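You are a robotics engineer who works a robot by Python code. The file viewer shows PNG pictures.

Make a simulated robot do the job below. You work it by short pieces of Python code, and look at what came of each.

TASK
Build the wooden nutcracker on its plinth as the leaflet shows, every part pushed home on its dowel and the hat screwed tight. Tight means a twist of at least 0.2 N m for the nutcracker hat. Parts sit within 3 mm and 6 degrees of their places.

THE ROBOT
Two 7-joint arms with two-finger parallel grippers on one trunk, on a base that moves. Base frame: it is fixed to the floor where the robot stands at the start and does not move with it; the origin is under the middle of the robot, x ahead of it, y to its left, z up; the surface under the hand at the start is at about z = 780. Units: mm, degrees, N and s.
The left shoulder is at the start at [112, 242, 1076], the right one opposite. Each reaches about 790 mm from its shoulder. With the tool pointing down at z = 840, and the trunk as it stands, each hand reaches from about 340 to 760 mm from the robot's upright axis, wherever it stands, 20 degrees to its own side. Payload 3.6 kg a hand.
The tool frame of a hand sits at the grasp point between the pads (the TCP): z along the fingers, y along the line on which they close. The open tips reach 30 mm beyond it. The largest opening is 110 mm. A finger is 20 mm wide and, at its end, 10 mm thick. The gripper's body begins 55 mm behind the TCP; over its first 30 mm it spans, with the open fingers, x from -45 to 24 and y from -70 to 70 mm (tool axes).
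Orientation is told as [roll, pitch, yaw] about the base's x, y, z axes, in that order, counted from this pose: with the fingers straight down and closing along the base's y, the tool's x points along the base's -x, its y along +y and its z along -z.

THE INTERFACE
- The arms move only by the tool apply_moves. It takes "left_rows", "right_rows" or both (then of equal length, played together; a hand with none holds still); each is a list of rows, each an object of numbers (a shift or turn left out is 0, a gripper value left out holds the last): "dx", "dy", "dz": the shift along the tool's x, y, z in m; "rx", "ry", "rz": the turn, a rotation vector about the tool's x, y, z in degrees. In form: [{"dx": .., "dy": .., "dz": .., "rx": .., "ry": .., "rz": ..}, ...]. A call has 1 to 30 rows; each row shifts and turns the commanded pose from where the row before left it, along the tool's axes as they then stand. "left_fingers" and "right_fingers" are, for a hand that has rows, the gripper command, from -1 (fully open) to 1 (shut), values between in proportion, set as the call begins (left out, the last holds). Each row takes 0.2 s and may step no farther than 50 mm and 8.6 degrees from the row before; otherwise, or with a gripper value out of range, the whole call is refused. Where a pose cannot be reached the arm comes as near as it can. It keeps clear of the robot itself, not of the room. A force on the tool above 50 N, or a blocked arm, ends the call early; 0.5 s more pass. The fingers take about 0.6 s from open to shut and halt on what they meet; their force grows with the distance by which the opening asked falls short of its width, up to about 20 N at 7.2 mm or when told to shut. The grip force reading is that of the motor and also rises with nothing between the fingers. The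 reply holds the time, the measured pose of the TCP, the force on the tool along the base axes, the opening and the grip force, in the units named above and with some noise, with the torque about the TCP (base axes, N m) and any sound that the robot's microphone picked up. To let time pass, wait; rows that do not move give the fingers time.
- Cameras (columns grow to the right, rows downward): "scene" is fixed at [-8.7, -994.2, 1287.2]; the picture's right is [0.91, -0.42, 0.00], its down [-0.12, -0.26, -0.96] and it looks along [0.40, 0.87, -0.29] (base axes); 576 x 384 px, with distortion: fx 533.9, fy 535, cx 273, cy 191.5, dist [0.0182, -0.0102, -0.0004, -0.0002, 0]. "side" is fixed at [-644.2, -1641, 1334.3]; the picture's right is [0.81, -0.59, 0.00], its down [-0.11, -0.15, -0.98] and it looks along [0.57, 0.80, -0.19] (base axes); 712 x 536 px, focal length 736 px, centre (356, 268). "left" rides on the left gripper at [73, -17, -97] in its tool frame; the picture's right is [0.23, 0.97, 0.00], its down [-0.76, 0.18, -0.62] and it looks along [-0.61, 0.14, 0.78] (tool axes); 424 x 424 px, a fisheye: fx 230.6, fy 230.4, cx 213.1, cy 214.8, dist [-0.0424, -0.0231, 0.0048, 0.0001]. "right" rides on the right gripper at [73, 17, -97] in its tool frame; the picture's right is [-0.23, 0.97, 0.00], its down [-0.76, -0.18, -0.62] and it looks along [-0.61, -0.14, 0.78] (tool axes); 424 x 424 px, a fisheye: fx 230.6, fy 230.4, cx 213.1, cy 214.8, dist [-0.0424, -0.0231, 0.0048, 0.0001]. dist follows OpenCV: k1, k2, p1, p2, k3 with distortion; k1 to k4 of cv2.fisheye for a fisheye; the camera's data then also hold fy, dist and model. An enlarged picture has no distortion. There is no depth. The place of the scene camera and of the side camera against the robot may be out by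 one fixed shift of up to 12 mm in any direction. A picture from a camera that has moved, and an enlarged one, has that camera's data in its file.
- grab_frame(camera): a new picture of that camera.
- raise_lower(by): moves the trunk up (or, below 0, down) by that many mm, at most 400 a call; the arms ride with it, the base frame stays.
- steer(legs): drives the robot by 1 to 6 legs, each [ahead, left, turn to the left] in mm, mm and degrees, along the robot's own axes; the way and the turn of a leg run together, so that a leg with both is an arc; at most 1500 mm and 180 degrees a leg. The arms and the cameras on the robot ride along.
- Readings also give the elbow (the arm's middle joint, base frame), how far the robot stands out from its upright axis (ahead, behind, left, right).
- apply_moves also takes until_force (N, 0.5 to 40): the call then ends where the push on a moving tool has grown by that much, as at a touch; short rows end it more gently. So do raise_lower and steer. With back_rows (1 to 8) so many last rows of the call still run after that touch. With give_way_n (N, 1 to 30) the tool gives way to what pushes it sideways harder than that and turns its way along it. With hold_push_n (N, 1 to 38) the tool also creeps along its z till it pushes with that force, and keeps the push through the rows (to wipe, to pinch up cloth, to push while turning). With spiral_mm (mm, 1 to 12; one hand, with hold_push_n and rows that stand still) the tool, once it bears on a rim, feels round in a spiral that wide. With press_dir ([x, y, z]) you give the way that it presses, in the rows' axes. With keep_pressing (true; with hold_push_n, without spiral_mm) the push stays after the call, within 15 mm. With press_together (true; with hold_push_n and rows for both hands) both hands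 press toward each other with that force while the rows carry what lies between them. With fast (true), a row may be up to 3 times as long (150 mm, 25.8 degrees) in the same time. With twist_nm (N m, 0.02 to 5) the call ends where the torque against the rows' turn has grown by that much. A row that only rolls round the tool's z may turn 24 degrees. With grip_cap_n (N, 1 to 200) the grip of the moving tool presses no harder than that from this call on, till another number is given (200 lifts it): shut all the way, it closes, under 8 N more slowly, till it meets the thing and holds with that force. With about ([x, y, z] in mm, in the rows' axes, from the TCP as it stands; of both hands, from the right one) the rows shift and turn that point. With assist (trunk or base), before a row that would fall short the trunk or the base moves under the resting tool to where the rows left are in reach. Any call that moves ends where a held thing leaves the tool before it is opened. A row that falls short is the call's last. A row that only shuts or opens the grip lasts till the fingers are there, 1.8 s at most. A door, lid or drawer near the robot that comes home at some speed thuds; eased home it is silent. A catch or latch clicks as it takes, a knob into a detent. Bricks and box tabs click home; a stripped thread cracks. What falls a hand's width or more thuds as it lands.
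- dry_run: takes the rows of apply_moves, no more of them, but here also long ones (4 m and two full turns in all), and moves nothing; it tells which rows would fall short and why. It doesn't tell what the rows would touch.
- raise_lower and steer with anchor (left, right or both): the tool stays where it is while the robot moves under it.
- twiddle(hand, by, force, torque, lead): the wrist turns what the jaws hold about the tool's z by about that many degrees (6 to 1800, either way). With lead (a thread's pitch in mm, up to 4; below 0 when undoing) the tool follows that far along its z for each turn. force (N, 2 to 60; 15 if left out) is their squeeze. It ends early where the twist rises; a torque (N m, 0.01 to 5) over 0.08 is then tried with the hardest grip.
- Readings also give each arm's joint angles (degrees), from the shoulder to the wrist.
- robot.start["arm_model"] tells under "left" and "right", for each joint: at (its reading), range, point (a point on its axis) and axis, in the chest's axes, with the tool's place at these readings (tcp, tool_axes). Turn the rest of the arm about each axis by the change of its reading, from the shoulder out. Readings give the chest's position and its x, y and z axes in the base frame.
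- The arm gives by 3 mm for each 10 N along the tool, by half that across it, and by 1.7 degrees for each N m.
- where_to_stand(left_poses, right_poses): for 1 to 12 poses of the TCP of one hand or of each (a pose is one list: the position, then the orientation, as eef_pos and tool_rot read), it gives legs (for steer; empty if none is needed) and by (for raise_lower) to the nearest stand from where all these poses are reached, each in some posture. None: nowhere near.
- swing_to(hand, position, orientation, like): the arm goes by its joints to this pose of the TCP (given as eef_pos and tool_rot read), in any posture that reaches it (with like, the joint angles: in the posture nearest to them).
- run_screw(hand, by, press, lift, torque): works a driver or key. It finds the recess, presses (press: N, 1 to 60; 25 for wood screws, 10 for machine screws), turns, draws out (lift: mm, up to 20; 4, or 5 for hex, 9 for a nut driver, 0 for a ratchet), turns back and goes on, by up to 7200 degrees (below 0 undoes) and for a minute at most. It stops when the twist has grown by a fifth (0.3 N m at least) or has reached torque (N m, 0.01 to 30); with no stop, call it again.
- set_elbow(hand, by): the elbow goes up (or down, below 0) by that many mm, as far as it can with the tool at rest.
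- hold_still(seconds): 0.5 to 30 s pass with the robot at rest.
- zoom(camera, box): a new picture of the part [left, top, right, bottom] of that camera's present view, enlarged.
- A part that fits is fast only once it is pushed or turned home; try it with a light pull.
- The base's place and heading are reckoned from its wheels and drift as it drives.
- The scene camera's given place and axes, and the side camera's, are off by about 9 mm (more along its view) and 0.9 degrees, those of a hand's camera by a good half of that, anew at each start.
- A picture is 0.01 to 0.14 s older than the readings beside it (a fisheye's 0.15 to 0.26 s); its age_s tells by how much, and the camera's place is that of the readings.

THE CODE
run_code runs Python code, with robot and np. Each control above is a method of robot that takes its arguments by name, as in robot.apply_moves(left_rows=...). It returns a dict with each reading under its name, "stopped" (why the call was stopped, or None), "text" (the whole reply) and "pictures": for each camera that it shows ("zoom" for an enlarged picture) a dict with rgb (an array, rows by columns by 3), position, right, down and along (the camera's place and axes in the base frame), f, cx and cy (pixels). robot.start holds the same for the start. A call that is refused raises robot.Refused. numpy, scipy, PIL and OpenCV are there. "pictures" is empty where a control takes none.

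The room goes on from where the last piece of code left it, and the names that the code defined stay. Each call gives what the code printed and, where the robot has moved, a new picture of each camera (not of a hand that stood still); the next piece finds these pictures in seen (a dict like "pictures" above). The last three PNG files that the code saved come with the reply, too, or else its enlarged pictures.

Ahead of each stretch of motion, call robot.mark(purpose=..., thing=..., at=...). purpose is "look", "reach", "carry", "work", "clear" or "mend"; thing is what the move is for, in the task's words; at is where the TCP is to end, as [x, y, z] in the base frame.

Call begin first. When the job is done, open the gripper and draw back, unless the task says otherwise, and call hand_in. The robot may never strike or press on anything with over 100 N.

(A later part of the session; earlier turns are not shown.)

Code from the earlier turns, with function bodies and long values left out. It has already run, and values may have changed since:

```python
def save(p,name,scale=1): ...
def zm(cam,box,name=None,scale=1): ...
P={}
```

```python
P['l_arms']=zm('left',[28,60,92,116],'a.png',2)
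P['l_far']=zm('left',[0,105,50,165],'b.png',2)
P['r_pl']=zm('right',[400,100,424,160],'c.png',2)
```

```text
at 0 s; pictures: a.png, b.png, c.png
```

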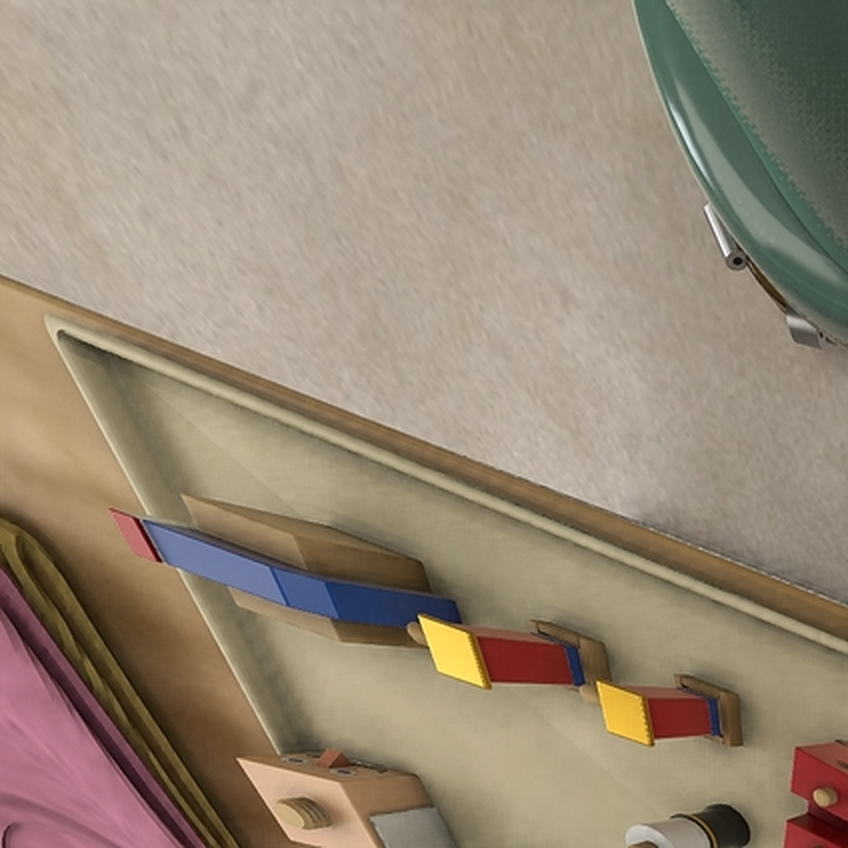

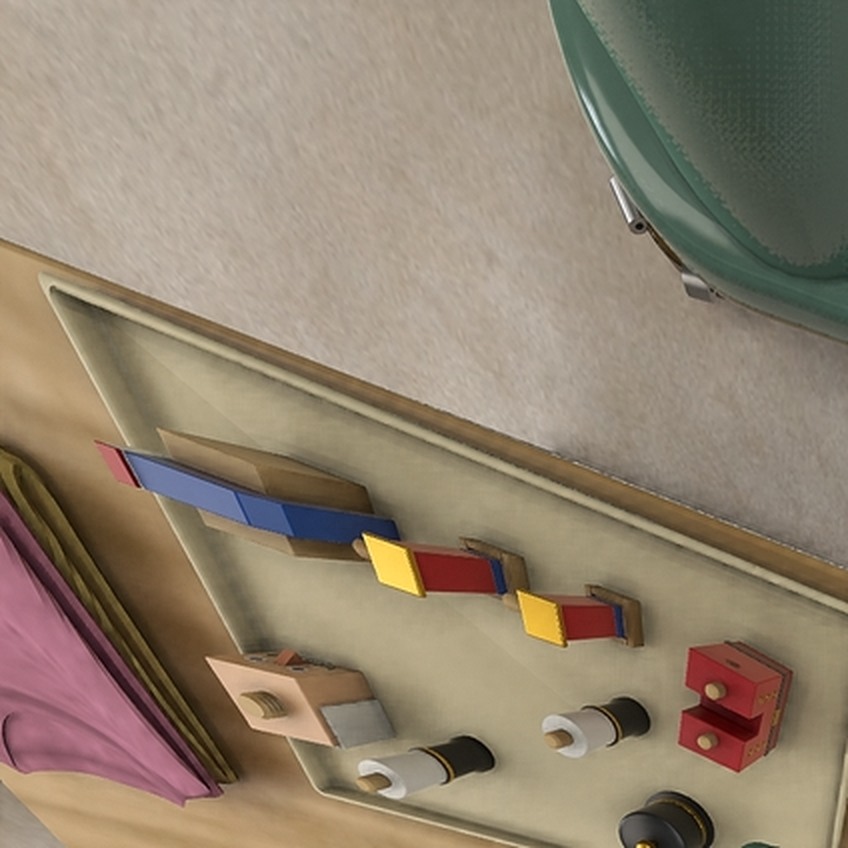

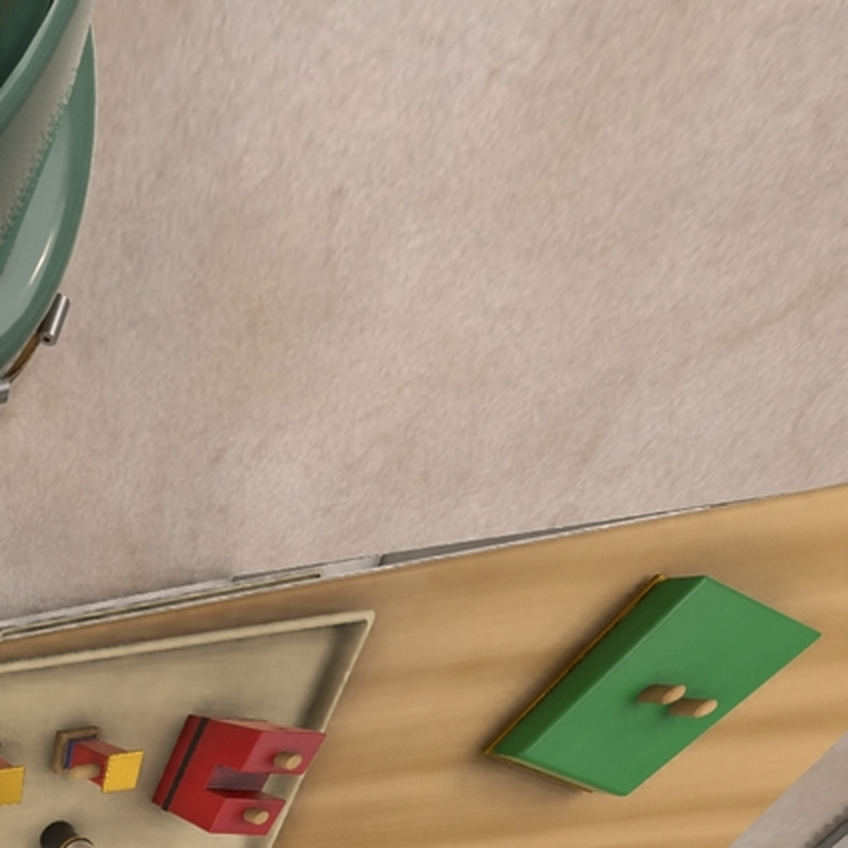

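```python
P['sc_jaw']=zm('scene',[285,240,335,292],'a.png',2)
P['r_bolts']=zm('right',[270,220,400,300],'b.png',2)
P['l_bolts']=zm('left',[35,235,165,315],'c.png',2)
```

```text
at 0 s; pictures: a.png, b.png, c.png
```

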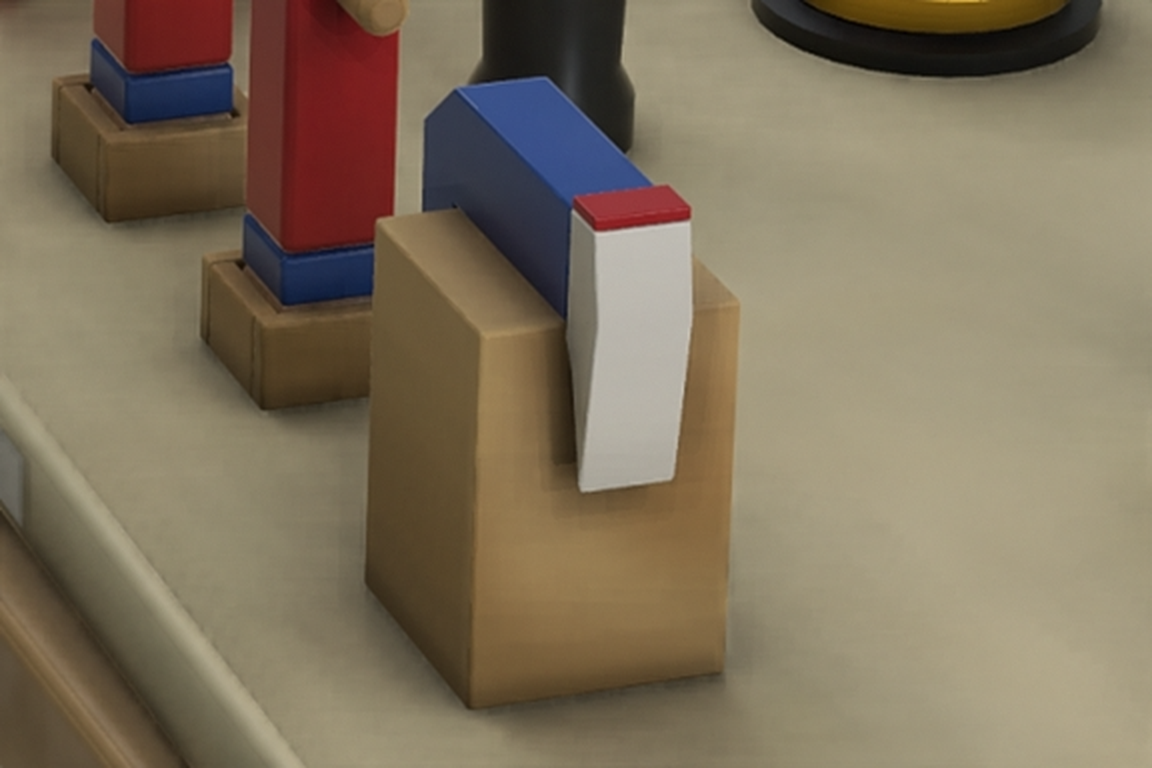

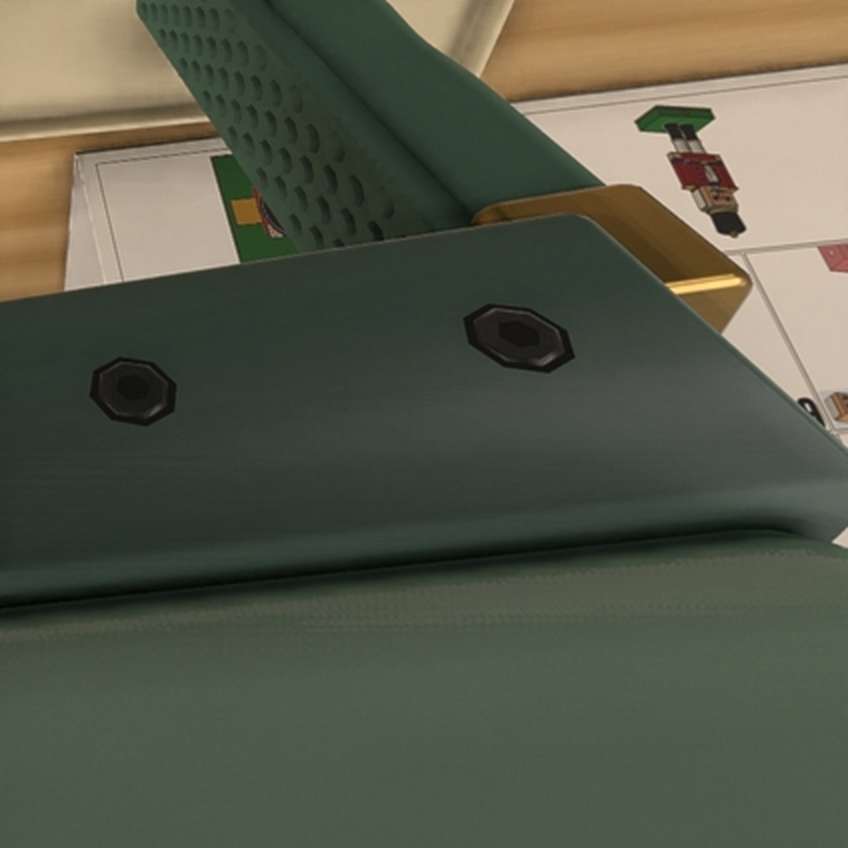

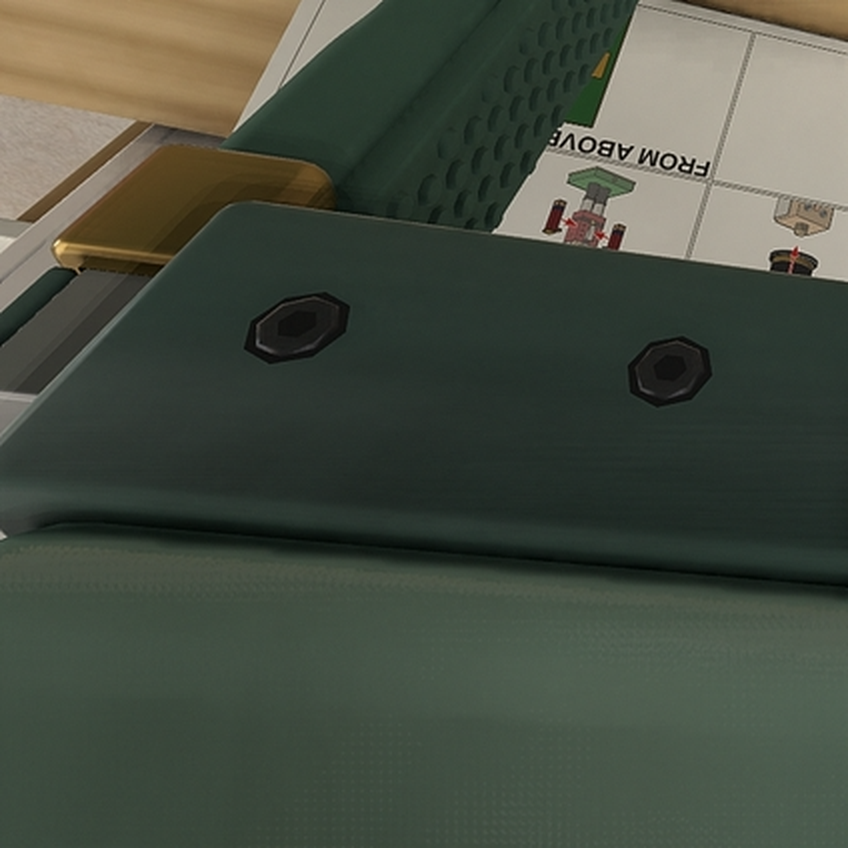

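```python
from scipy.spatial.transform import Rotation as Rot
from scipy.optimize import least_squares
np.set_printoptions(precision=2,suppress=True,linewidth=160)
R0=np.diag([-1.,1,-1])
def Rof(rpy): return Rot.from_euler('xyz',rpy,degrees=True).as_matrix()@R0
def rpyof(R): return Rot.from_matrix(R@R0.T).as_euler('xyz',degrees=True)
S=robot.start
def state(r): return {h:dict(p=np.array(r[h+'_eef_pos'],float),R=Rof(r[h+'_tool_rot']),w=float(r[h+'_grip_width'])) for h in('left','right')}
camof={'sc':'scene','si':'side','l':'left','r':'right'}
for k,p in P.items():
    p['cam']=camof[k.split('_')[0]]; p['st']=state(S); p['ep']=0
OBS=[]
def ob(pic,**kw):
    for n,uv in kw.items(): OBS.append((pic,n,np.array(uv,float)))
ob('sc_pl',dA=(548,238),dB=(568,181),gNL=(182,523),gNR=(858,546),gFR=(911,322))
ob('si_pl',dA=(692,362),dB=(681,315),gNL=(337,690),gNR=(1088,657))
ob('l_pl',dA=(326,515),dB=(399,587),gNL=(346,208),gNR=(73,520))
ob('r_pl',dA=(676,693),dB=(708,707),gNL=(659,575),gNR=(485,752))
ob('sc_torso',T1=(342,63),T2=(484,57),t1FL=(267,87),t1NL=(293,143),t1NR=(392,141),t2FL=(432,81),t2NL=(461,138),t2NR=(559,134),t2FR=(527,78),tbNL=(290,462),L1=(763,171),hat=(1041,208),th=(279,172))
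ob('si_torso',T1=(346,119),T2=(516,104),t1FL=(241,169),t1NL=(307,213),t1NR=(425,205),t2FL=(440,152),t2NL=(510,194),t2NR=(626,184),t2FR=(553,142),tbNL=(316,627),th=(274,265),L1=(913,173),hat=(1216,237))
ob('r_torso',T1=(522,463),T2=(425,627),t1NL=(428,373),t1FL=(615,379),t1FR=(548,499),t1NR=(365,490),t2NL=(321,572),t2FL=(497,577),t2FR=(437,681),t2NR=(271,672),tbNL=(210,322),th=(474,364))
ob('l_torso2',T1=(375,413),T2=(343,623),t1NL=(283,231),t1FL=(561,379),t1FR=(537,527),t1NR=(264,386),t2NL=(251,494),t2FL=(512,624),t2FR=(489,750),t2NR=(235,629),tbNL=(494,203),th=(462,297))
ob('r_leg1',L1=(609,640)); ob('l_leg1',L1=(277,536)); ob('l_hat',hat=(341,565))
ob('sc_head',L2=(757,50),H=(880,371),hFL=(712,397),hFR=(851,501),hBR=(1044,465))
ob('si_head',L2=(861,193),H=(1059,490),hFL=(867,550),hFR=(1052,612),hBR=(1250,573))
ob('r_leg2',L2=(468,650)); ob('r_head',H=(429,541),hFL=(585,308),hFR=(202,379),hBR=(287,659),hBL=(652,595))
ob('l_far',L2=(368,784),hFR=(206,657),hFL=(300,676))
# jaw: red top corners (n = near robot side, f = far side; F = front(beard), B = back)
ob('sc_jaw',jFn=(597,222),jFf=(691,208),jBn=(574,197),jBf=(667,185),jCn=(457,87),jCf=(547,77),jDn=(425,120),sFn=(481,336),sBn=(376,219),sFf=(740,302),sbFn=(470,708))
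ob('r_jaw',jFn=(151,501),jFf=(167,629),jBn=(218,492),jBf=(234,621),jCn=(602,438),jCf=(609,567),jDn=(691,407),sFn=(218,339),sBn=(565,291),sFf=(260,670),sbFn=(225,243))
ob('si_torso',jFn=(1108,530),jFf=(1183,521),jBn=(1083,520),jBf=(1158,513),jCn=(947,476),jCf=(1020,468),jDn=(914,519),sFn=(1017,648),sBn=(892,596),sFf=(1218,618),sbFn=(1020,985))
ob('l_arms',jFn=(110,508),jCn=(273,566),jCf=(287,606),jDn=(327,581),sFn=(182,494),sBn=(296,536))
# arm epaulette top corners (a1: nearer torso, a2: nearer jaw) ; n/f near/far robot; i/o inner(dowel side)/outer
ob('sc_torso',a1no=(402,234),a1ni=(435,265),a1fi=(529,256),a1fo=(494,224),a2no=(517,351),a2ni=(554,386),a2fi=(651,376),a2fo=(613,340),a1d=(507,346),a2d=(628,472))
ob('si_torso',a1no=(496,269),a1ni=(553,289),a1fi=(658,278),a1fo=(598,256),a2no=(693,350),a2ni=(754,372),a2fi=(859,360),a2fo=(798,336),a1d=(650,376),a2d=(853,461))
ob('r_arms',a1no=(655,439),a1ni=(552,453),a1fi=(527,571),a1fo=(626,559),a2no=(284,488),a2ni=(184,501),a2fi=(178,615),a2fo=(273,602))
ob('l_torso',a1ni=(267,256),a1no=(336,279),a1fo=(349,357),a1fi=(280,334),a2no=(76,183),a2fo=(98,269),a2fi=(22,242))
# tool points
ob('r_f1',R_tip_p_p=(126,270),R_tip_m_p=(120,446)); ob('r_f2',R_tip_p_m=(554,134),R_tip_m_m=(650,313))
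ob('l_f1',L_tip_p_m=(676,226),L_tip_m_m=(684,411)); ob('l_f2',L_tip_p_p=(216,133),L_tip_m_p=(128,299))
ob('r_bolts',R_bo_p_p=(519,333),R_bi_p_p=(133,388)); ob('l_bolts',L_bo_p_m=(297,323),L_bi_p_m=(670,367))
ob('r_body',R_bo_p_m=(263,508),R_bi_p_m=(326,498)); ob('l_body',L_bi_p_p=(512,507),L_bo_p_p=(570,513))
ob('si_lf',L_bo_p_p=(399,393),L_bi_p_p=(456,399),L_bi_p_m=(597,415),L_bo_p_m=(656,422),L_scr_p_m=(816,511),L_scr_m_m=(868,508))
ob('si_rf',R_scr_p_m=(950,485),R_scr_m_m=(1009,480),R_tip_p_p=(443,915),R_tip_m_p=(544,906))
ob('sc_rf',R_scr_p_m=(696,180),R_scr_m_m=(762,176),R_tip_p_p=(268,534),R_tip_m_p=(372,526))
CAL={c:np.zeros(6) for c in('scene','side','left','right')}
TP=dict(tip=np.array([9.7,0,30.]),bo=np.array([20,45,-62.]),bi=np.array([20,25,-62.]),scr=np.array([6,14,-45.]))
def campose(p,cal=None):
    c=(cal or CAL)[p['cam']]
    Rn=np.array([p['right'],p['down'],p['along']]).T
    U,_,Vt=np.linalg.svd(Rn); Rn=U@Vt
    return p['position']+Rn@c[:3], Rn@Rot.from_rotvec(np.radians(c[3:])).as_matrix()
def proj(p,X,cal=None,s=2):
    o,Rc=campose(p,cal); q=(np.asarray(X,float)-o)@Rc
    return s*np.stack([p['f']*q[...,0]/q[...,2]+p['cx'],p['f']*q[...,1]/q[...,2]+p['cy']],-1)
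def ray(p,uv,cal=None,s=2):
    o,Rc=campose(p,cal); d=Rc@np.array([(uv[0]/s-p['cx'])/p['f'],(uv[1]/s-p['cy'])/p['f'],1]); return o,d/np.linalg.norm(d)
def tri(lst):
    A=np.zeros((3,3));b=np.zeros(3)
    for p,uv in lst:
        o,d=ray(P[p] if isinstance(p,str) else p,uv); M=np.eye(3)-np.outer(d,d); A+=M;b+=M@o
    return np.linalg.solve(A,b)
def onz(p,uv,z):
    o,d=ray(P[p] if isinstance(p,str) else p,uv); return o+d*(z-o[2])/d[2]
def toolpt(n,p,tp):
    h,k,sx,sy=n.split('_'); st=p['st']['left' if h=='L' else 'right']; v=tp[k].copy()
    if k in('tip','scr'): v[1]+=st['w']/2
    v[0]*=1 if sx=='p' else -1; v[1]*=1 if sy=='p' else -1
    return st['p']+st['R']@v
PT={}
def BA(verbose=True):
    global CAL,TP
    names=sorted({n for _,n,_ in OBS if n[:2] not in('L_','R_')})
    names=[n for n in names if sum(1 for o in OBS if o[1]==n)>=2]
    for n in names:
        if n not in PT: PT[n]=tri([(p,uv) for p,m,uv in OBS if m==n])
    obs=[o for o in OBS if o[1] in names or o[1][:2] in('L_','R_')]
    cs=list(CAL);ts=list(TP)
    x0=np.concatenate([CAL[c] for c in cs]+[TP[t] for t in ts]+[PT[n] for n in names])
    def un(x):
        cal={c:x[6*i:6*i+6] for i,c in enumerate(cs)}; k=24
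        tp={t:x[k+3*i:k+3*i+3] for i,t in enumerate(ts)}; k+=3*len(ts)
        return cal,tp,{n:x[k+3*i:k+3*i+3] for i,n in enumerate(names)}
    def res(x):
        cal,tp,pt=un(x); r=[]; cp={}
        for pic,n,uv in obs:
            p=P[pic]
            if pic not in cp: cp[pic]=campose(p,cal)
            o,Rc=cp[pic]
            X=toolpt(n,p,tp) if n[:2] in('L_','R_') else pt[n]
            q=(X-o)@Rc; e=2*(p['f']*q[:2]/q[2]+[p['cx'],p['cy']])-uv
            sig=np.hypot(1.5,0.15*2*p['f']/q[2])
            r.append(e/sig)
        for c in cs:
            s=(8,0.7) if c in('scene','side') else (3.5,0.4)
            r.append(cal[c]/np.repeat(s,3))
        r.append((tp['tip']-[9.7,0,30])/[0.5,0.5,0.5])
        return np.concatenate(r)
    sol=least_squares(res,x0,loss='soft_l1')
    cal,tp,pt=un(sol.x); CAL.update({c:v.copy() for c,v in cal.items()}); TP.update({c:v.copy() for c,v in tp.items()}); PT.update({c:v.copy() for c,v in pt.items()})
    r=res(sol.x)[:2*len(obs)].reshape(-1,2)
    if verbose:
        print('rms',np.sqrt((r**2).mean()))
        for o,e in zip(obs,r):
            if np.linalg.norm(e)>2.5: print('  big',o[0],o[1],e)
        for c in cs: print(c,CAL[c])
        print(TP)
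BA()
for n in sorted(PT): print(n,PT[n])
```

```text
rms 0.6623887270212256
  big r_leg1 L1 [-0.49  3.17]
  big l_far L2 [-3.57  0.01]
  big l_far hFL [-2.83  1.3 ]
  big r_arms a1fo [ 0.46 -2.69]
  big r_arms a2ni [-0.41  2.89]
scene [ 0.32  2.25  8.94 -0.32  0.06 -1.04]
side [-1.19  3.9  10.83 -0.04 -0.23  0.45]
left [ 2.64 -0.64  2.5  -0.16 -0.13  0.59]
right [-1.28  3.21  5.54 -0.08  0.13  0.13]
{'tip': array([ 9.63,  0.61, 29.91]), 'bo': array([ 23.46,  45.85, -63.87]), 'bi': array([ 23.38,  25.11, -63.87]), 'scr': array([  5.49,  15.47, -48.51])}
H [ 593.68 -184.4   840.61]
L1 [560.68  28.54 873.29]
L2 [ 617.26 -103.21  873.36]
T1 [510.88 130.73 871.62]
T2 [541.28 122.07 871.72]
a1d [494.02  12.13 849.96]
a1fi [505.75  26.28 862.95]
a1fo [507.44  45.73 862.95]
a1ni [485.34  28.81 863.03]
a1no [486.83  47.84 862.96]
a2d [486.08 -57.56 850.12]
a2fi [498.04 -43.02 862.94]
a2fo [499.89 -23.46 863.03]
a2ni [477.89 -40.84 863.05]
a2no [479.55 -21.22 862.76]
dA [542.94 394.34 820.66]
dB [556.59 420.39 820.94]
gNL [479.62 382.15 786.31]
gNR [569.28 335.63 786.51]
hBR [ 614.2  -209.82  828.42]
hFL [ 572.96 -159.38  828.24]
hFR [ 571.73 -208.34  828.12]
hat [643.71  50.82 846.46]
jBf [ 483.56 -143.92  859.12]
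jBn [ 469.85 -142.48  859.34]
jCf [ 488.13 -101.22  857.34]
jCn [474.69 -99.68 857.34]
jDn [475.94 -88.88 848.05]
jFf [ 482.7  -151.66  859.27]
jFn [ 469.11 -150.05  859.11]
sBn [ 462.72 -100.51  839.95]
sFf [ 495.55 -143.76  840.02]
sFn [ 458.53 -139.85  840.  ]
sbFn [ 458.66 -139.81  785.09]
t1FL [502.88 153.   859.84]
t1FR [524.07 147.92 859.75]
t1NL [492.79 115.8  860.02]
t1NR [513.46 109.82 859.76]
t2FL [538.98 143.01 859.9 ]
t2FR [559.96 137.45 859.84]
t2NL [528.78 105.51 860.02]
t2NR [549.41  99.87 860.16]
tbNL [492.85 116.02 785.03]
th [497.64 134.44 846.59]
at 0 s; pictures: none, as the robot has not moved
```

```python
def ang(v): return np.degrees(np.arctan2(v[1],v[0]))
print('plinth',(PT['dA']+PT['dB'])/2,np.linalg.norm(PT['dA']-PT['dB']),ang(PT['dB']-PT['dA']),ang(PT['gNL']-PT['gNR']),np.linalg.norm(PT['gNL']-PT['gNR']))
def vert(pic,uv,xy):
    o,d=ray(P[pic],uv); t=((np.array(xy[:2])-o[:2])@d[:2])/(d[:2]@d[:2]); X=o+t*d
    return X, np.cross(d[:2]/np.linalg.norm(d[:2]),X[:2]-np.array(xy[:2]))
print('dowel base',vert('sc_pl',(548,322),PT['dA']),vert('sc_pl',(516,300),PT['dA']),vert('sc_pl',(580,300),PT['dA']))
print('leg top',[vert('si_torso',uv,PT['L1']) for uv in[(840,247),(989,247),(886,220),(942,220)]])
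print('leg2',[vert('si_head',uv,PT['L2']) for uv in[(787,266),(936,266),(786,466),(935,466),(790,440),(929,440),(784,685),(798,610)]])
print('hat',[vert('si_torso',uv,PT['hat']) for uv in[(1071,325),(1362,325),(1355,505),(1378,550),(1378,572)]])
print('thread',[vert('si_head',uv,PT['H']) for uv in[(1013,505),(1105,505),(1013,527),(1013,548)]])
print('table',onz('sc_pl',(182,548),0)*0+vert('sc_pl',(182,548),PT['gNL'])[0])
def dpose(p0,R0_,p1,R1):
    d=R0_.T@(np.array(p1)-p0)/1000; r=Rot.from_matrix(R0_.T@R1).as_rotvec(degrees=True)
    return dict(dx=d[0],dy=d[1],dz=d[2],rx=r[0],ry=r[1],rz=r[2])
def dry(h,poses,shift=(0,0,0),st=None):
    s=(st or state(S))[h]; p,R=s['p'],s['R']; rows=[]
    for q,o in poses:
        R1=Rof(o) if np.ndim(o)==1 else o; q=np.array(q,float)-shift
        rows.append({k:float(v) for k,v in dpose(p,R,q,R1).items()}); p,R=q,R1
    return robot.dry_run(**{h+'_rows':rows})
r=dry('right',[([561,28,850],[0,0,30]),([561,28,960],[0,0,30]),([556,420,900],[0,0,62])],shift=(0,200,0)); print(r)
r=dry('left',[([561,28,850],[0,0,0]),([561,28,960],[0,0,0]),([556,420,900],[0,0,62]),([594,-184,900],[0,0,0]),([594,-184,835],[0,0,0])]); print(r)
```

```text
plinth [549.76 407.37 820.8 ] 29.414504440367796 62.330146140032284 152.57817952758424 101.01110206274777
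dowel base (array([543.04, 394.3 , 807.12]), array(-0.11)) (array([538.52, 396.08, 810.62]), array(4.75)) (array([547.55, 392.5 , 810.64]), array(-4.97))
leg top [(array([550.49,  35.81, 860.16]), array(12.52)), (array([571.37,  20.71, 859.96]), array(-13.25)), (array([557.01,  31.18, 864.86]), array(4.52)), (array([564.85,  25.51, 864.79]), array(-5.16))]
leg2 [(array([607.36, -95.18, 860.47]), array(12.74)), (array([ 627.35, -111.61,  860.65]), array(-13.13)), (array([607.3 , -95.13, 824.6 ]), array(12.82)), (array([ 627.35, -111.61,  824.82]), array(-13.14)), (array([607.83, -95.56, 829.28]), array(12.13)), (array([ 626.53, -110.93,  829.48]), array(-12.07)), (array([607.11, -94.98, 785.06]), array(13.06)), (array([608.99, -96.49, 798.65]), array(10.65))]
hat [(array([622.85,  66.33, 830.2 ]), array(25.99)), (array([664.2 ,  34.8 , 830.11]), array(-26.01)), (array([663.21,  35.6 , 796.99]), array(-24.74)), (array([666.42,  33.02, 788.71]), array(-28.85)), (array([666.41,  33.02, 784.64]), array(-28.85))]
thread [(array([ 587.85, -179.47,  837.91]), array(7.63)), (array([ 599.55, -189.44,  838.11]), array(-7.74)), (array([ 587.87, -179.49,  834.11]), array(7.61)), (array([ 587.89, -179.5 ,  830.47]), array(7.59))]
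table [479.6  382.16 782.74]
{'stopped': None, 'text': 'right hand would fall short: row 1, 2, 3 (row 1: joint 7 at its end (1 is at the shoulder); short by 21.0 mm and 3.0 degrees; no clear posture reaches the last pose from here; it does with the base 71.0 mm ahead and 71.0 to the left; it does with the tool turned by [27.0, -14.0, 0.0] degrees about the base axes; with assist the robot looks for a place from which the rows are in reach)', 'right hand would fall short': 'row 1, 2, 3 (row 1: joint 7 at its end (1 is at the shoulder); short by 21.0 mm and 3.0 degrees; no clear posture reaches the last pose from here; it does with the base 71.0 mm ahead and 71.0 to the left; it does with the tool turned by [27.0, -14.0, 0.0] degrees about the base axes; with assist the robot looks for a place from which the rows are in reach)', 'pictures': {}}
{'stopped': None, 'text': 'left hand would fall short: row 4, 5 (row 4: joint 2 at its end (1 is at the shoulder); short by 65.0 mm and 7.0 degrees; no clear posture reaches the last pose from here; it does with the base 71.0 mm ahead and -71.0 to the left; it does with the tool turned by [-21.0, -21.0, 0.0] degrees about the base axes; with assist the robot looks for a place from which the rows are in reach)', 'left hand would fall short': 'row 4, 5 (row 4: joint 2 at its end (1 is at the shoulder); short by 65.0 mm and 7.0 degrees; no clear posture reaches the last pose from here; it does with the base 71.0 mm ahead and -71.0 to the left; it does with the tool turned by [-21.0, -21.0, 0.0] degrees about the base axes; with assist the robot looks for a place from which the rows are in reach)', 'pictures': {}}
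at 0 s; pictures: scene, side
```

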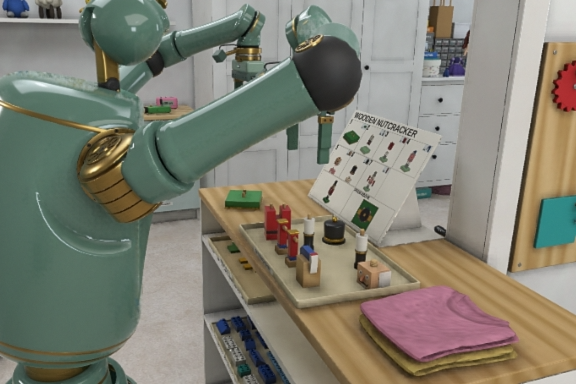

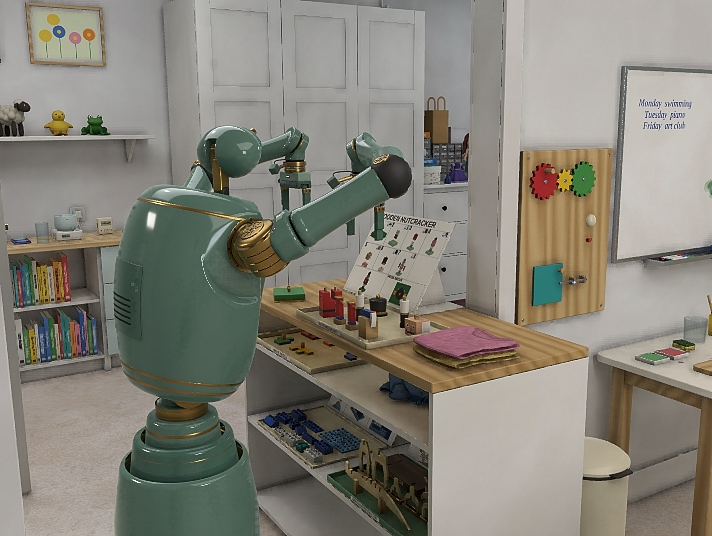

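```python
AM=S['arm_model']
def rodr(a,t):
    K=np.array([[0,-a[2],a[1]],[a[2],0,-a[0]],[-a[1],a[0],0]]); return np.eye(3)+np.sin(t)*K+(1-np.cos(t))*K@K
MA={h:dict(at=np.array(AM[h]['at']),pt=np.array(AM[h]['point']),ax=np.array(AM[h]['axis'])/np.linalg.norm(AM[h]['axis'],axis=1)[:,None],tcp=np.array(AM[h]['tcp']),R=np.array(AM[h]['tool_axes']).T,rg=np.array(AM[h]['range'])) for h in AM}
CH=dict(p=np.array(S['chest position']),R=np.array(S['chest axes']).T)
def fk(h,q,ch=None):
    ch=ch or CH; m=MA[h]; R=ch['R'].copy(); t=ch['p'].copy(); pts=[];axs=[]
    for i in range(7):
        pts.append(R@m['pt'][i]+t); axs.append(R@m['ax'][i])
        Ri=rodr(m['ax'][i],np.radians(q[i]-m['at'][i])); t=t+R@(m['pt'][i]-Ri@m['pt'][i]); R=R@Ri
    return R@m['tcp']+t,R@m['R'],np.array(pts),np.array(axs)
for h in AM:
    p,R,pts,axs=fk(h,S[h+'_joint angles']); print(h,p,rpyof(R)); print(pts)
def ik(h,p1,R1,q,ch=None,it=60,mid=0.0):
    q=np.array(q,float); m=MA[h]; lo,hi=m['rg'].T
    for k in range(it):
        p,R,pts,axs=fk(h,q,ch)
        e=np.r_[(p1-p)/300,Rot.from_matrix(R1@R.T).as_rotvec()]
        if np.linalg.norm(e)<1e-4 and (mid==0 or k>8): break
        J=np.vstack([np.cross(axs,p-pts).T/300,axs.T]); free=np.ones(7,bool)
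        for _ in range(3):
            Jf=J*free; Ji=Jf.T@np.linalg.inv(Jf@Jf.T+1e-4*np.eye(6)); dq=np.degrees(Ji@e)
            if mid and k<it-15:
                g=np.where(hi-q<25,-(25-(hi-q)),0)+np.where(q-lo<25,25-(q-lo),0)
                dq+=(np.eye(7)-Ji@Jf)@(g*mid)*free
            bad=((q>=hi-1e-6)&(dq>0))|((q<=lo+1e-6)&(dq<0))
            if not bad.any(): break
            free&=~bad
        s=np.abs(dq).max(); dq*=min(1,15/max(s,1e-9)); q=np.clip(q+dq,lo,hi)
    p,R,pts,axs=fk(h,q,ch)
    return q,np.linalg.norm(p1-p),np.degrees(np.linalg.norm(Rot.from_matrix(R1@R.T).as_rotvec())),pts
from scipy.spatial.transform import Slerp
def simpath(h,poses,q=None,ch=None,show=True):
    q=np.array(S[h+'_joint angles'] if q is None else q,float); p,R,_,_=fk(h,q,ch); out=[]
    for item in poses:
        p1=np.array(item[0],float); R1=Rof(item[1]) if np.ndim(item[1])==1 else item[1]
        rv=Rot.from_matrix(R.T@R1).as_rotvec(); n=int(max(np.linalg.norm(p1-p)/40,np.degrees(np.linalg.norm(rv))/8))+1; worst=0
        for i in range(1,n+1):
            q,ep,er,pts=ik(h,p+(p1-p)*i/n,R@Rot.from_rotvec(rv*i/n).as_matrix(),q,ch,it=30,mid=0.15); worst=max(worst,ep+3*er)
        p,R=p1,R1; out.append((q,worst))
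        if show: print(h[0],p1,np.round(rpyof(R1)),'q',np.round(q).astype(int),'elb',np.round(pts[3]).astype(int),'err %.0f/%.0f'%(ep+3*er,worst))
    return out
def chest(dx=0,dy=0,dz=0,yaw=0):
    Rz=Rot.from_euler('z',yaw,degrees=True).as_matrix(); return dict(p=Rz@CH['p']+[dx,dy,dz],R=Rz@CH['R'])
print(robot.where_to_stand(right_poses=[[561,28,850,0,0,0],[617,-103,850,0,0,0],[594,-184,835,0,0,0],[644,51,840,0,0,0],[556,420,870,0,0,62],[550,407,1040,0,0,0]]))
print(robot.where_to_stand(left_poses=[[561,28,850,0,0,0],[617,-103,850,0,0,0],[594,-184,835,0,0,0],[644,51,840,0,0,0],[556,420,870,0,0,62],[550,407,1040,0,0,0]]))
print('table front edge',[onz('l_pl',uv,780) for uv in[(200,3),(840,258)]],[onz('r_all',uv,780) for uv in[(10,402),(840,246)]])
print('leaflet',tri([('sc_rf',(1058,55)),('l_body',(441,428))]))
```

```text
left [ 511.35  290.6  1099.63] [0.01 0.   0.14]
[[ 112.57  173.5  1076.1 ]
 [ 112.57  241.5  1076.09]
 [ 162.04  313.59 1109.8 ]
 [ 298.2   463.18 1197.02]
 [ 377.7   422.51 1234.11]
 [ 511.31  290.55 1289.66]
 [ 511.32  290.57 1234.67]]
right [ 459.76 -133.4  1084.62] [-0.01 -0.02  0.05]
[[ 112.57 -173.9  1076.14]
 [ 112.57 -241.9  1076.14]
 [ 176.47 -294.48 1119.92]
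 [ 340.63 -393.23 1228.77]
 [ 394.43 -316.85 1253.56]
 [ 459.72 -133.36 1274.61]
 [ 459.69 -133.38 1219.64]]
{'stopped': None, 'text': 'legs: [[150.0, 300.0, 0.0]]\nby: 0.0', 'legs': [[150.0, 300.0, 0.0]], 'by': 0.0, 'pictures': {}}
{'stopped': None, 'text': 'legs: [[75.0, -75.0, 0.0], [0.0, 0.0, -15.0]]\nby: 0.0', 'legs': [[75.0, -75.0, 0.0], [0.0, 0.0, -15.0]], 'by': 0.0, 'pictures': {}}
table front edge [array([447.92, 334.34, 780.  ]), array([462.97, 513.13, 780.  ])] [array([ 404.57, -192.01,  780.  ]), array([443.95, 302.9 , 780.  ])]
leaflet [ 721.22  297.03 1011.75]
at 0 s; pictures: scene, side
```

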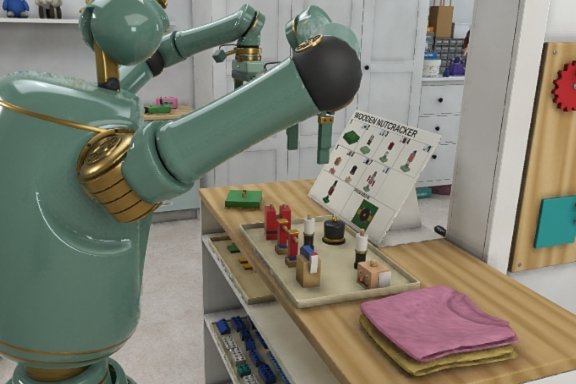

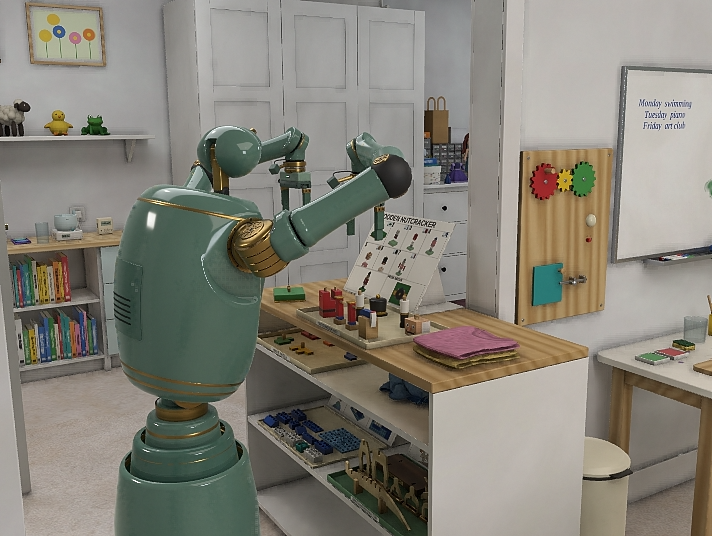

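```python
print('LEFT main')
ch=chest(75,-60,0,-10)
o=simpath('left',[([561,28,850],[0,0,0]),([556,420,900],[0,0,62]),([556,420,900],[0,0,-28]),([556,420,900],[0,0,-118]),([617,-103,850],[0,0,-90]),([526,126,840],[0,0,-16]),([479,-120,870],[0,0,-6]),([550,407,980],[0,0,-118]),([594,-184,840],[0,0,-1]),([550,407,1000],[0,0,-28]),([644,51,840],[0,0,-28]),([550,407,1060],[0,0,0])],ch=ch)
print('RIGHT main')
ch=chest(100,250,0,0)
o=simpath('right',[([561,28,850],[0,0,0]),([556,420,900],[0,0,62]),([556,420,900],[0,0,-28]),([556,420,900],[0,0,-118]),([617,-103,850],[0,0,-90]),([526,126,840],[0,0,-16]),([479,-120,870],[0,0,-6]),([550,407,980],[0,0,-118]),([594,-184,840],[0,0,-1]),([550,407,1000],[0,0,-28]),([644,51,840],[0,0,-28]),([550,407,1060],[0,0,0])],ch=ch)
```

```text
LEFT main
l [561.  28. 850.] [0. 0. 0.] q [ 110   44 -103  118  118  -96  113] elb [ 503  307 1091] err 0/0
l [556. 420. 900.] [ 0.  0. 62.] q [ 122   98 -103  103  128 -117  116] elb [ 272  468 1066] err 0/0
l [556. 420. 900.] [  0.   0. -28.] q [ 128   98 -108  103  128 -118   27] elb [ 272  468 1062] err 0/0
l [556. 420. 900.] [   0.    0. -118.] q [ 134   98 -113  103  128 -119  -62] elb [ 272  468 1057] err 0/0
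l [ 617. -103.  850.] [  0.   0. -90.] q [ 117   15 -114   89  127  -83   13] elb [ 536  160 1131] err 0/0
l [526. 126. 840.] [  0.   0. -16.] q [ 127   60 -126  131  112  -84   86] elb [ 439  385 1126] err 0/0
l [ 479. -120.  870.] [ 0.  0. -6.] q [ 125   11 -113  114  124  -77  122] elb [ 525  142 1174] err 0/0
l [550. 407. 980.] [   0.    0. -118.] q [ 138   95 -103  103  148 -142  -43] elb [ 285  466 1070] err 0/0
l [ 594. -184.  840.] [ 0.  0. -1.] q [ 117    0 -116   78  131  -81  103] elb [ 527   80 1129] err 0/0
l [ 550.  407. 1000.] [  0.   0. -28.] q [ 144   94 -106  102  154 -150   53] elb [ 291  465 1074] err 0/0
l [644.  51. 840.] [  0.   0. -28.] q [ 116   40 -114  100  121  -86   64] elb [ 508  292 1115] err 0/0
l [ 550.  407. 1060.] [0. 0. 0.] q [ 170   87 -127   96  164 -159   88] elb [ 313  459 1102] err 24/24
RIGHT main
r [561.  28. 850.] [0. 0. 0.] q [ 115   52 -109  120 -118   93 -140] elb [ 426 -220 1103] err 0/0
r [556. 420. 900.] [ 0.  0. 62.] q [ 128  -14 -114   70  -85   79 -172] elb [ 490  112 1179] err 119/119
r [556. 420. 900.] [  0.   0. -28.] q [ 115  -19  -99   65 -107  100  -99] elb [ 494  139 1119] err 0/64
r [556. 420. 900.] [   0.    0. -118.] q [ 107  -19  -90   65 -123  110  -13] elb [ 498  136 1088] err 0/0
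r [ 617. -103.  850.] [  0.   0. -90.] q [ 110   64 -103  103 -119   97  -81] elb [ 377 -259 1084] err 0/0
r [526. 126. 840.] [  0.   0. -16.] q [ 110   36 -105  123 -121   93 -105] elb [ 481 -153 1093] err 0/0
r [ 479. -120.  870.] [ 0.  0. -6.] q [ 129   87 -118  132 -125  104 -162] elb [ 255 -302 1080] err 0/0
r [550. 407. 980.] [   0.    0. -118.] q [ 121  -16  -90   68 -111  112  -14] elb [ 493  124 1155] err 0/0
r [ 594. -184.  840.] [ 0.  0. -1.] q [ 142   66 -147  102 -103   77 -172] elb [ 341 -270 1143] err 11/11
r [ 550.  407. 1000.] [  0.   0. -28.] q [ 130  -17  -98   66  -95  105 -104] elb [ 478  127 1194] err 0/0
r [644.  51. 840.] [  0.   0. -28.] q [ 117   38 -115   99 -108   85 -119] elb [ 471 -164 1117] err 0/0
r [ 550.  407. 1060.] [0. 0. 0.] q [ 136  -18  -96   59  -93  112 -140] elb [ 459  133 1224] err 0/0
at 0 s; pictures: none, as the robot has not moved
```

```python
o1,d1=ray(P['l_arms'],(738,261)); o2,d2=ray(P['r_pl'],(47,339))
o2=o2*[1,-1,1]; d2=d2*[1,-1,1]
t=np.linalg.lstsq(np.array([d1,-d2]).T,o2-o1,rcond=None)[0]; print(o1+t[0]*d1,o2+t[1]*d2)
for z in(0,100,200,300,400): print(z,onz('l_body',(375,153),z),onz('r_body',(430,190),z),onz('l_body',(410,163),z),onz('r_body',(390,198),z))
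P['sc_leaf']=zm('scene',[295,100,455,260],'a.png',2)
P['si_leaf']=zm('side',[335,200,475,325],'b.png',2)
P['si_arm']=zm('side',[328,293,372,339],'c.png',2)
```

```text
[ 151.58 -230.09  118.51] [ 154.05 -230.84  118.21]
0 [161.76  37.13   0.  ] [171.79 -37.18   0.  ] [156.06 167.06   0.  ] [ 156.01 -196.93    0.  ]
100 [185.02  57.16 100.  ] [190.49 -44.09 100.  ] [179.81 176.2  100.  ] [ 176.05 -190.29  100.  ]
200 [208.29  77.18 200.  ] [209.19 -51.   200.  ] [203.55 185.35 200.  ] [ 196.08 -183.64  200.  ]
300 [231.56  97.21 300.  ] [227.89 -57.91 300.  ] [227.29 194.49 300.  ] [ 216.12 -176.99  300.  ]
400 [254.82 117.23 400.  ] [246.59 -64.82 400.  ] [251.04 203.63 400.  ] [ 236.16 -170.34  400.  ]
at 0 s; pictures: a.png, b.png, c.png
```

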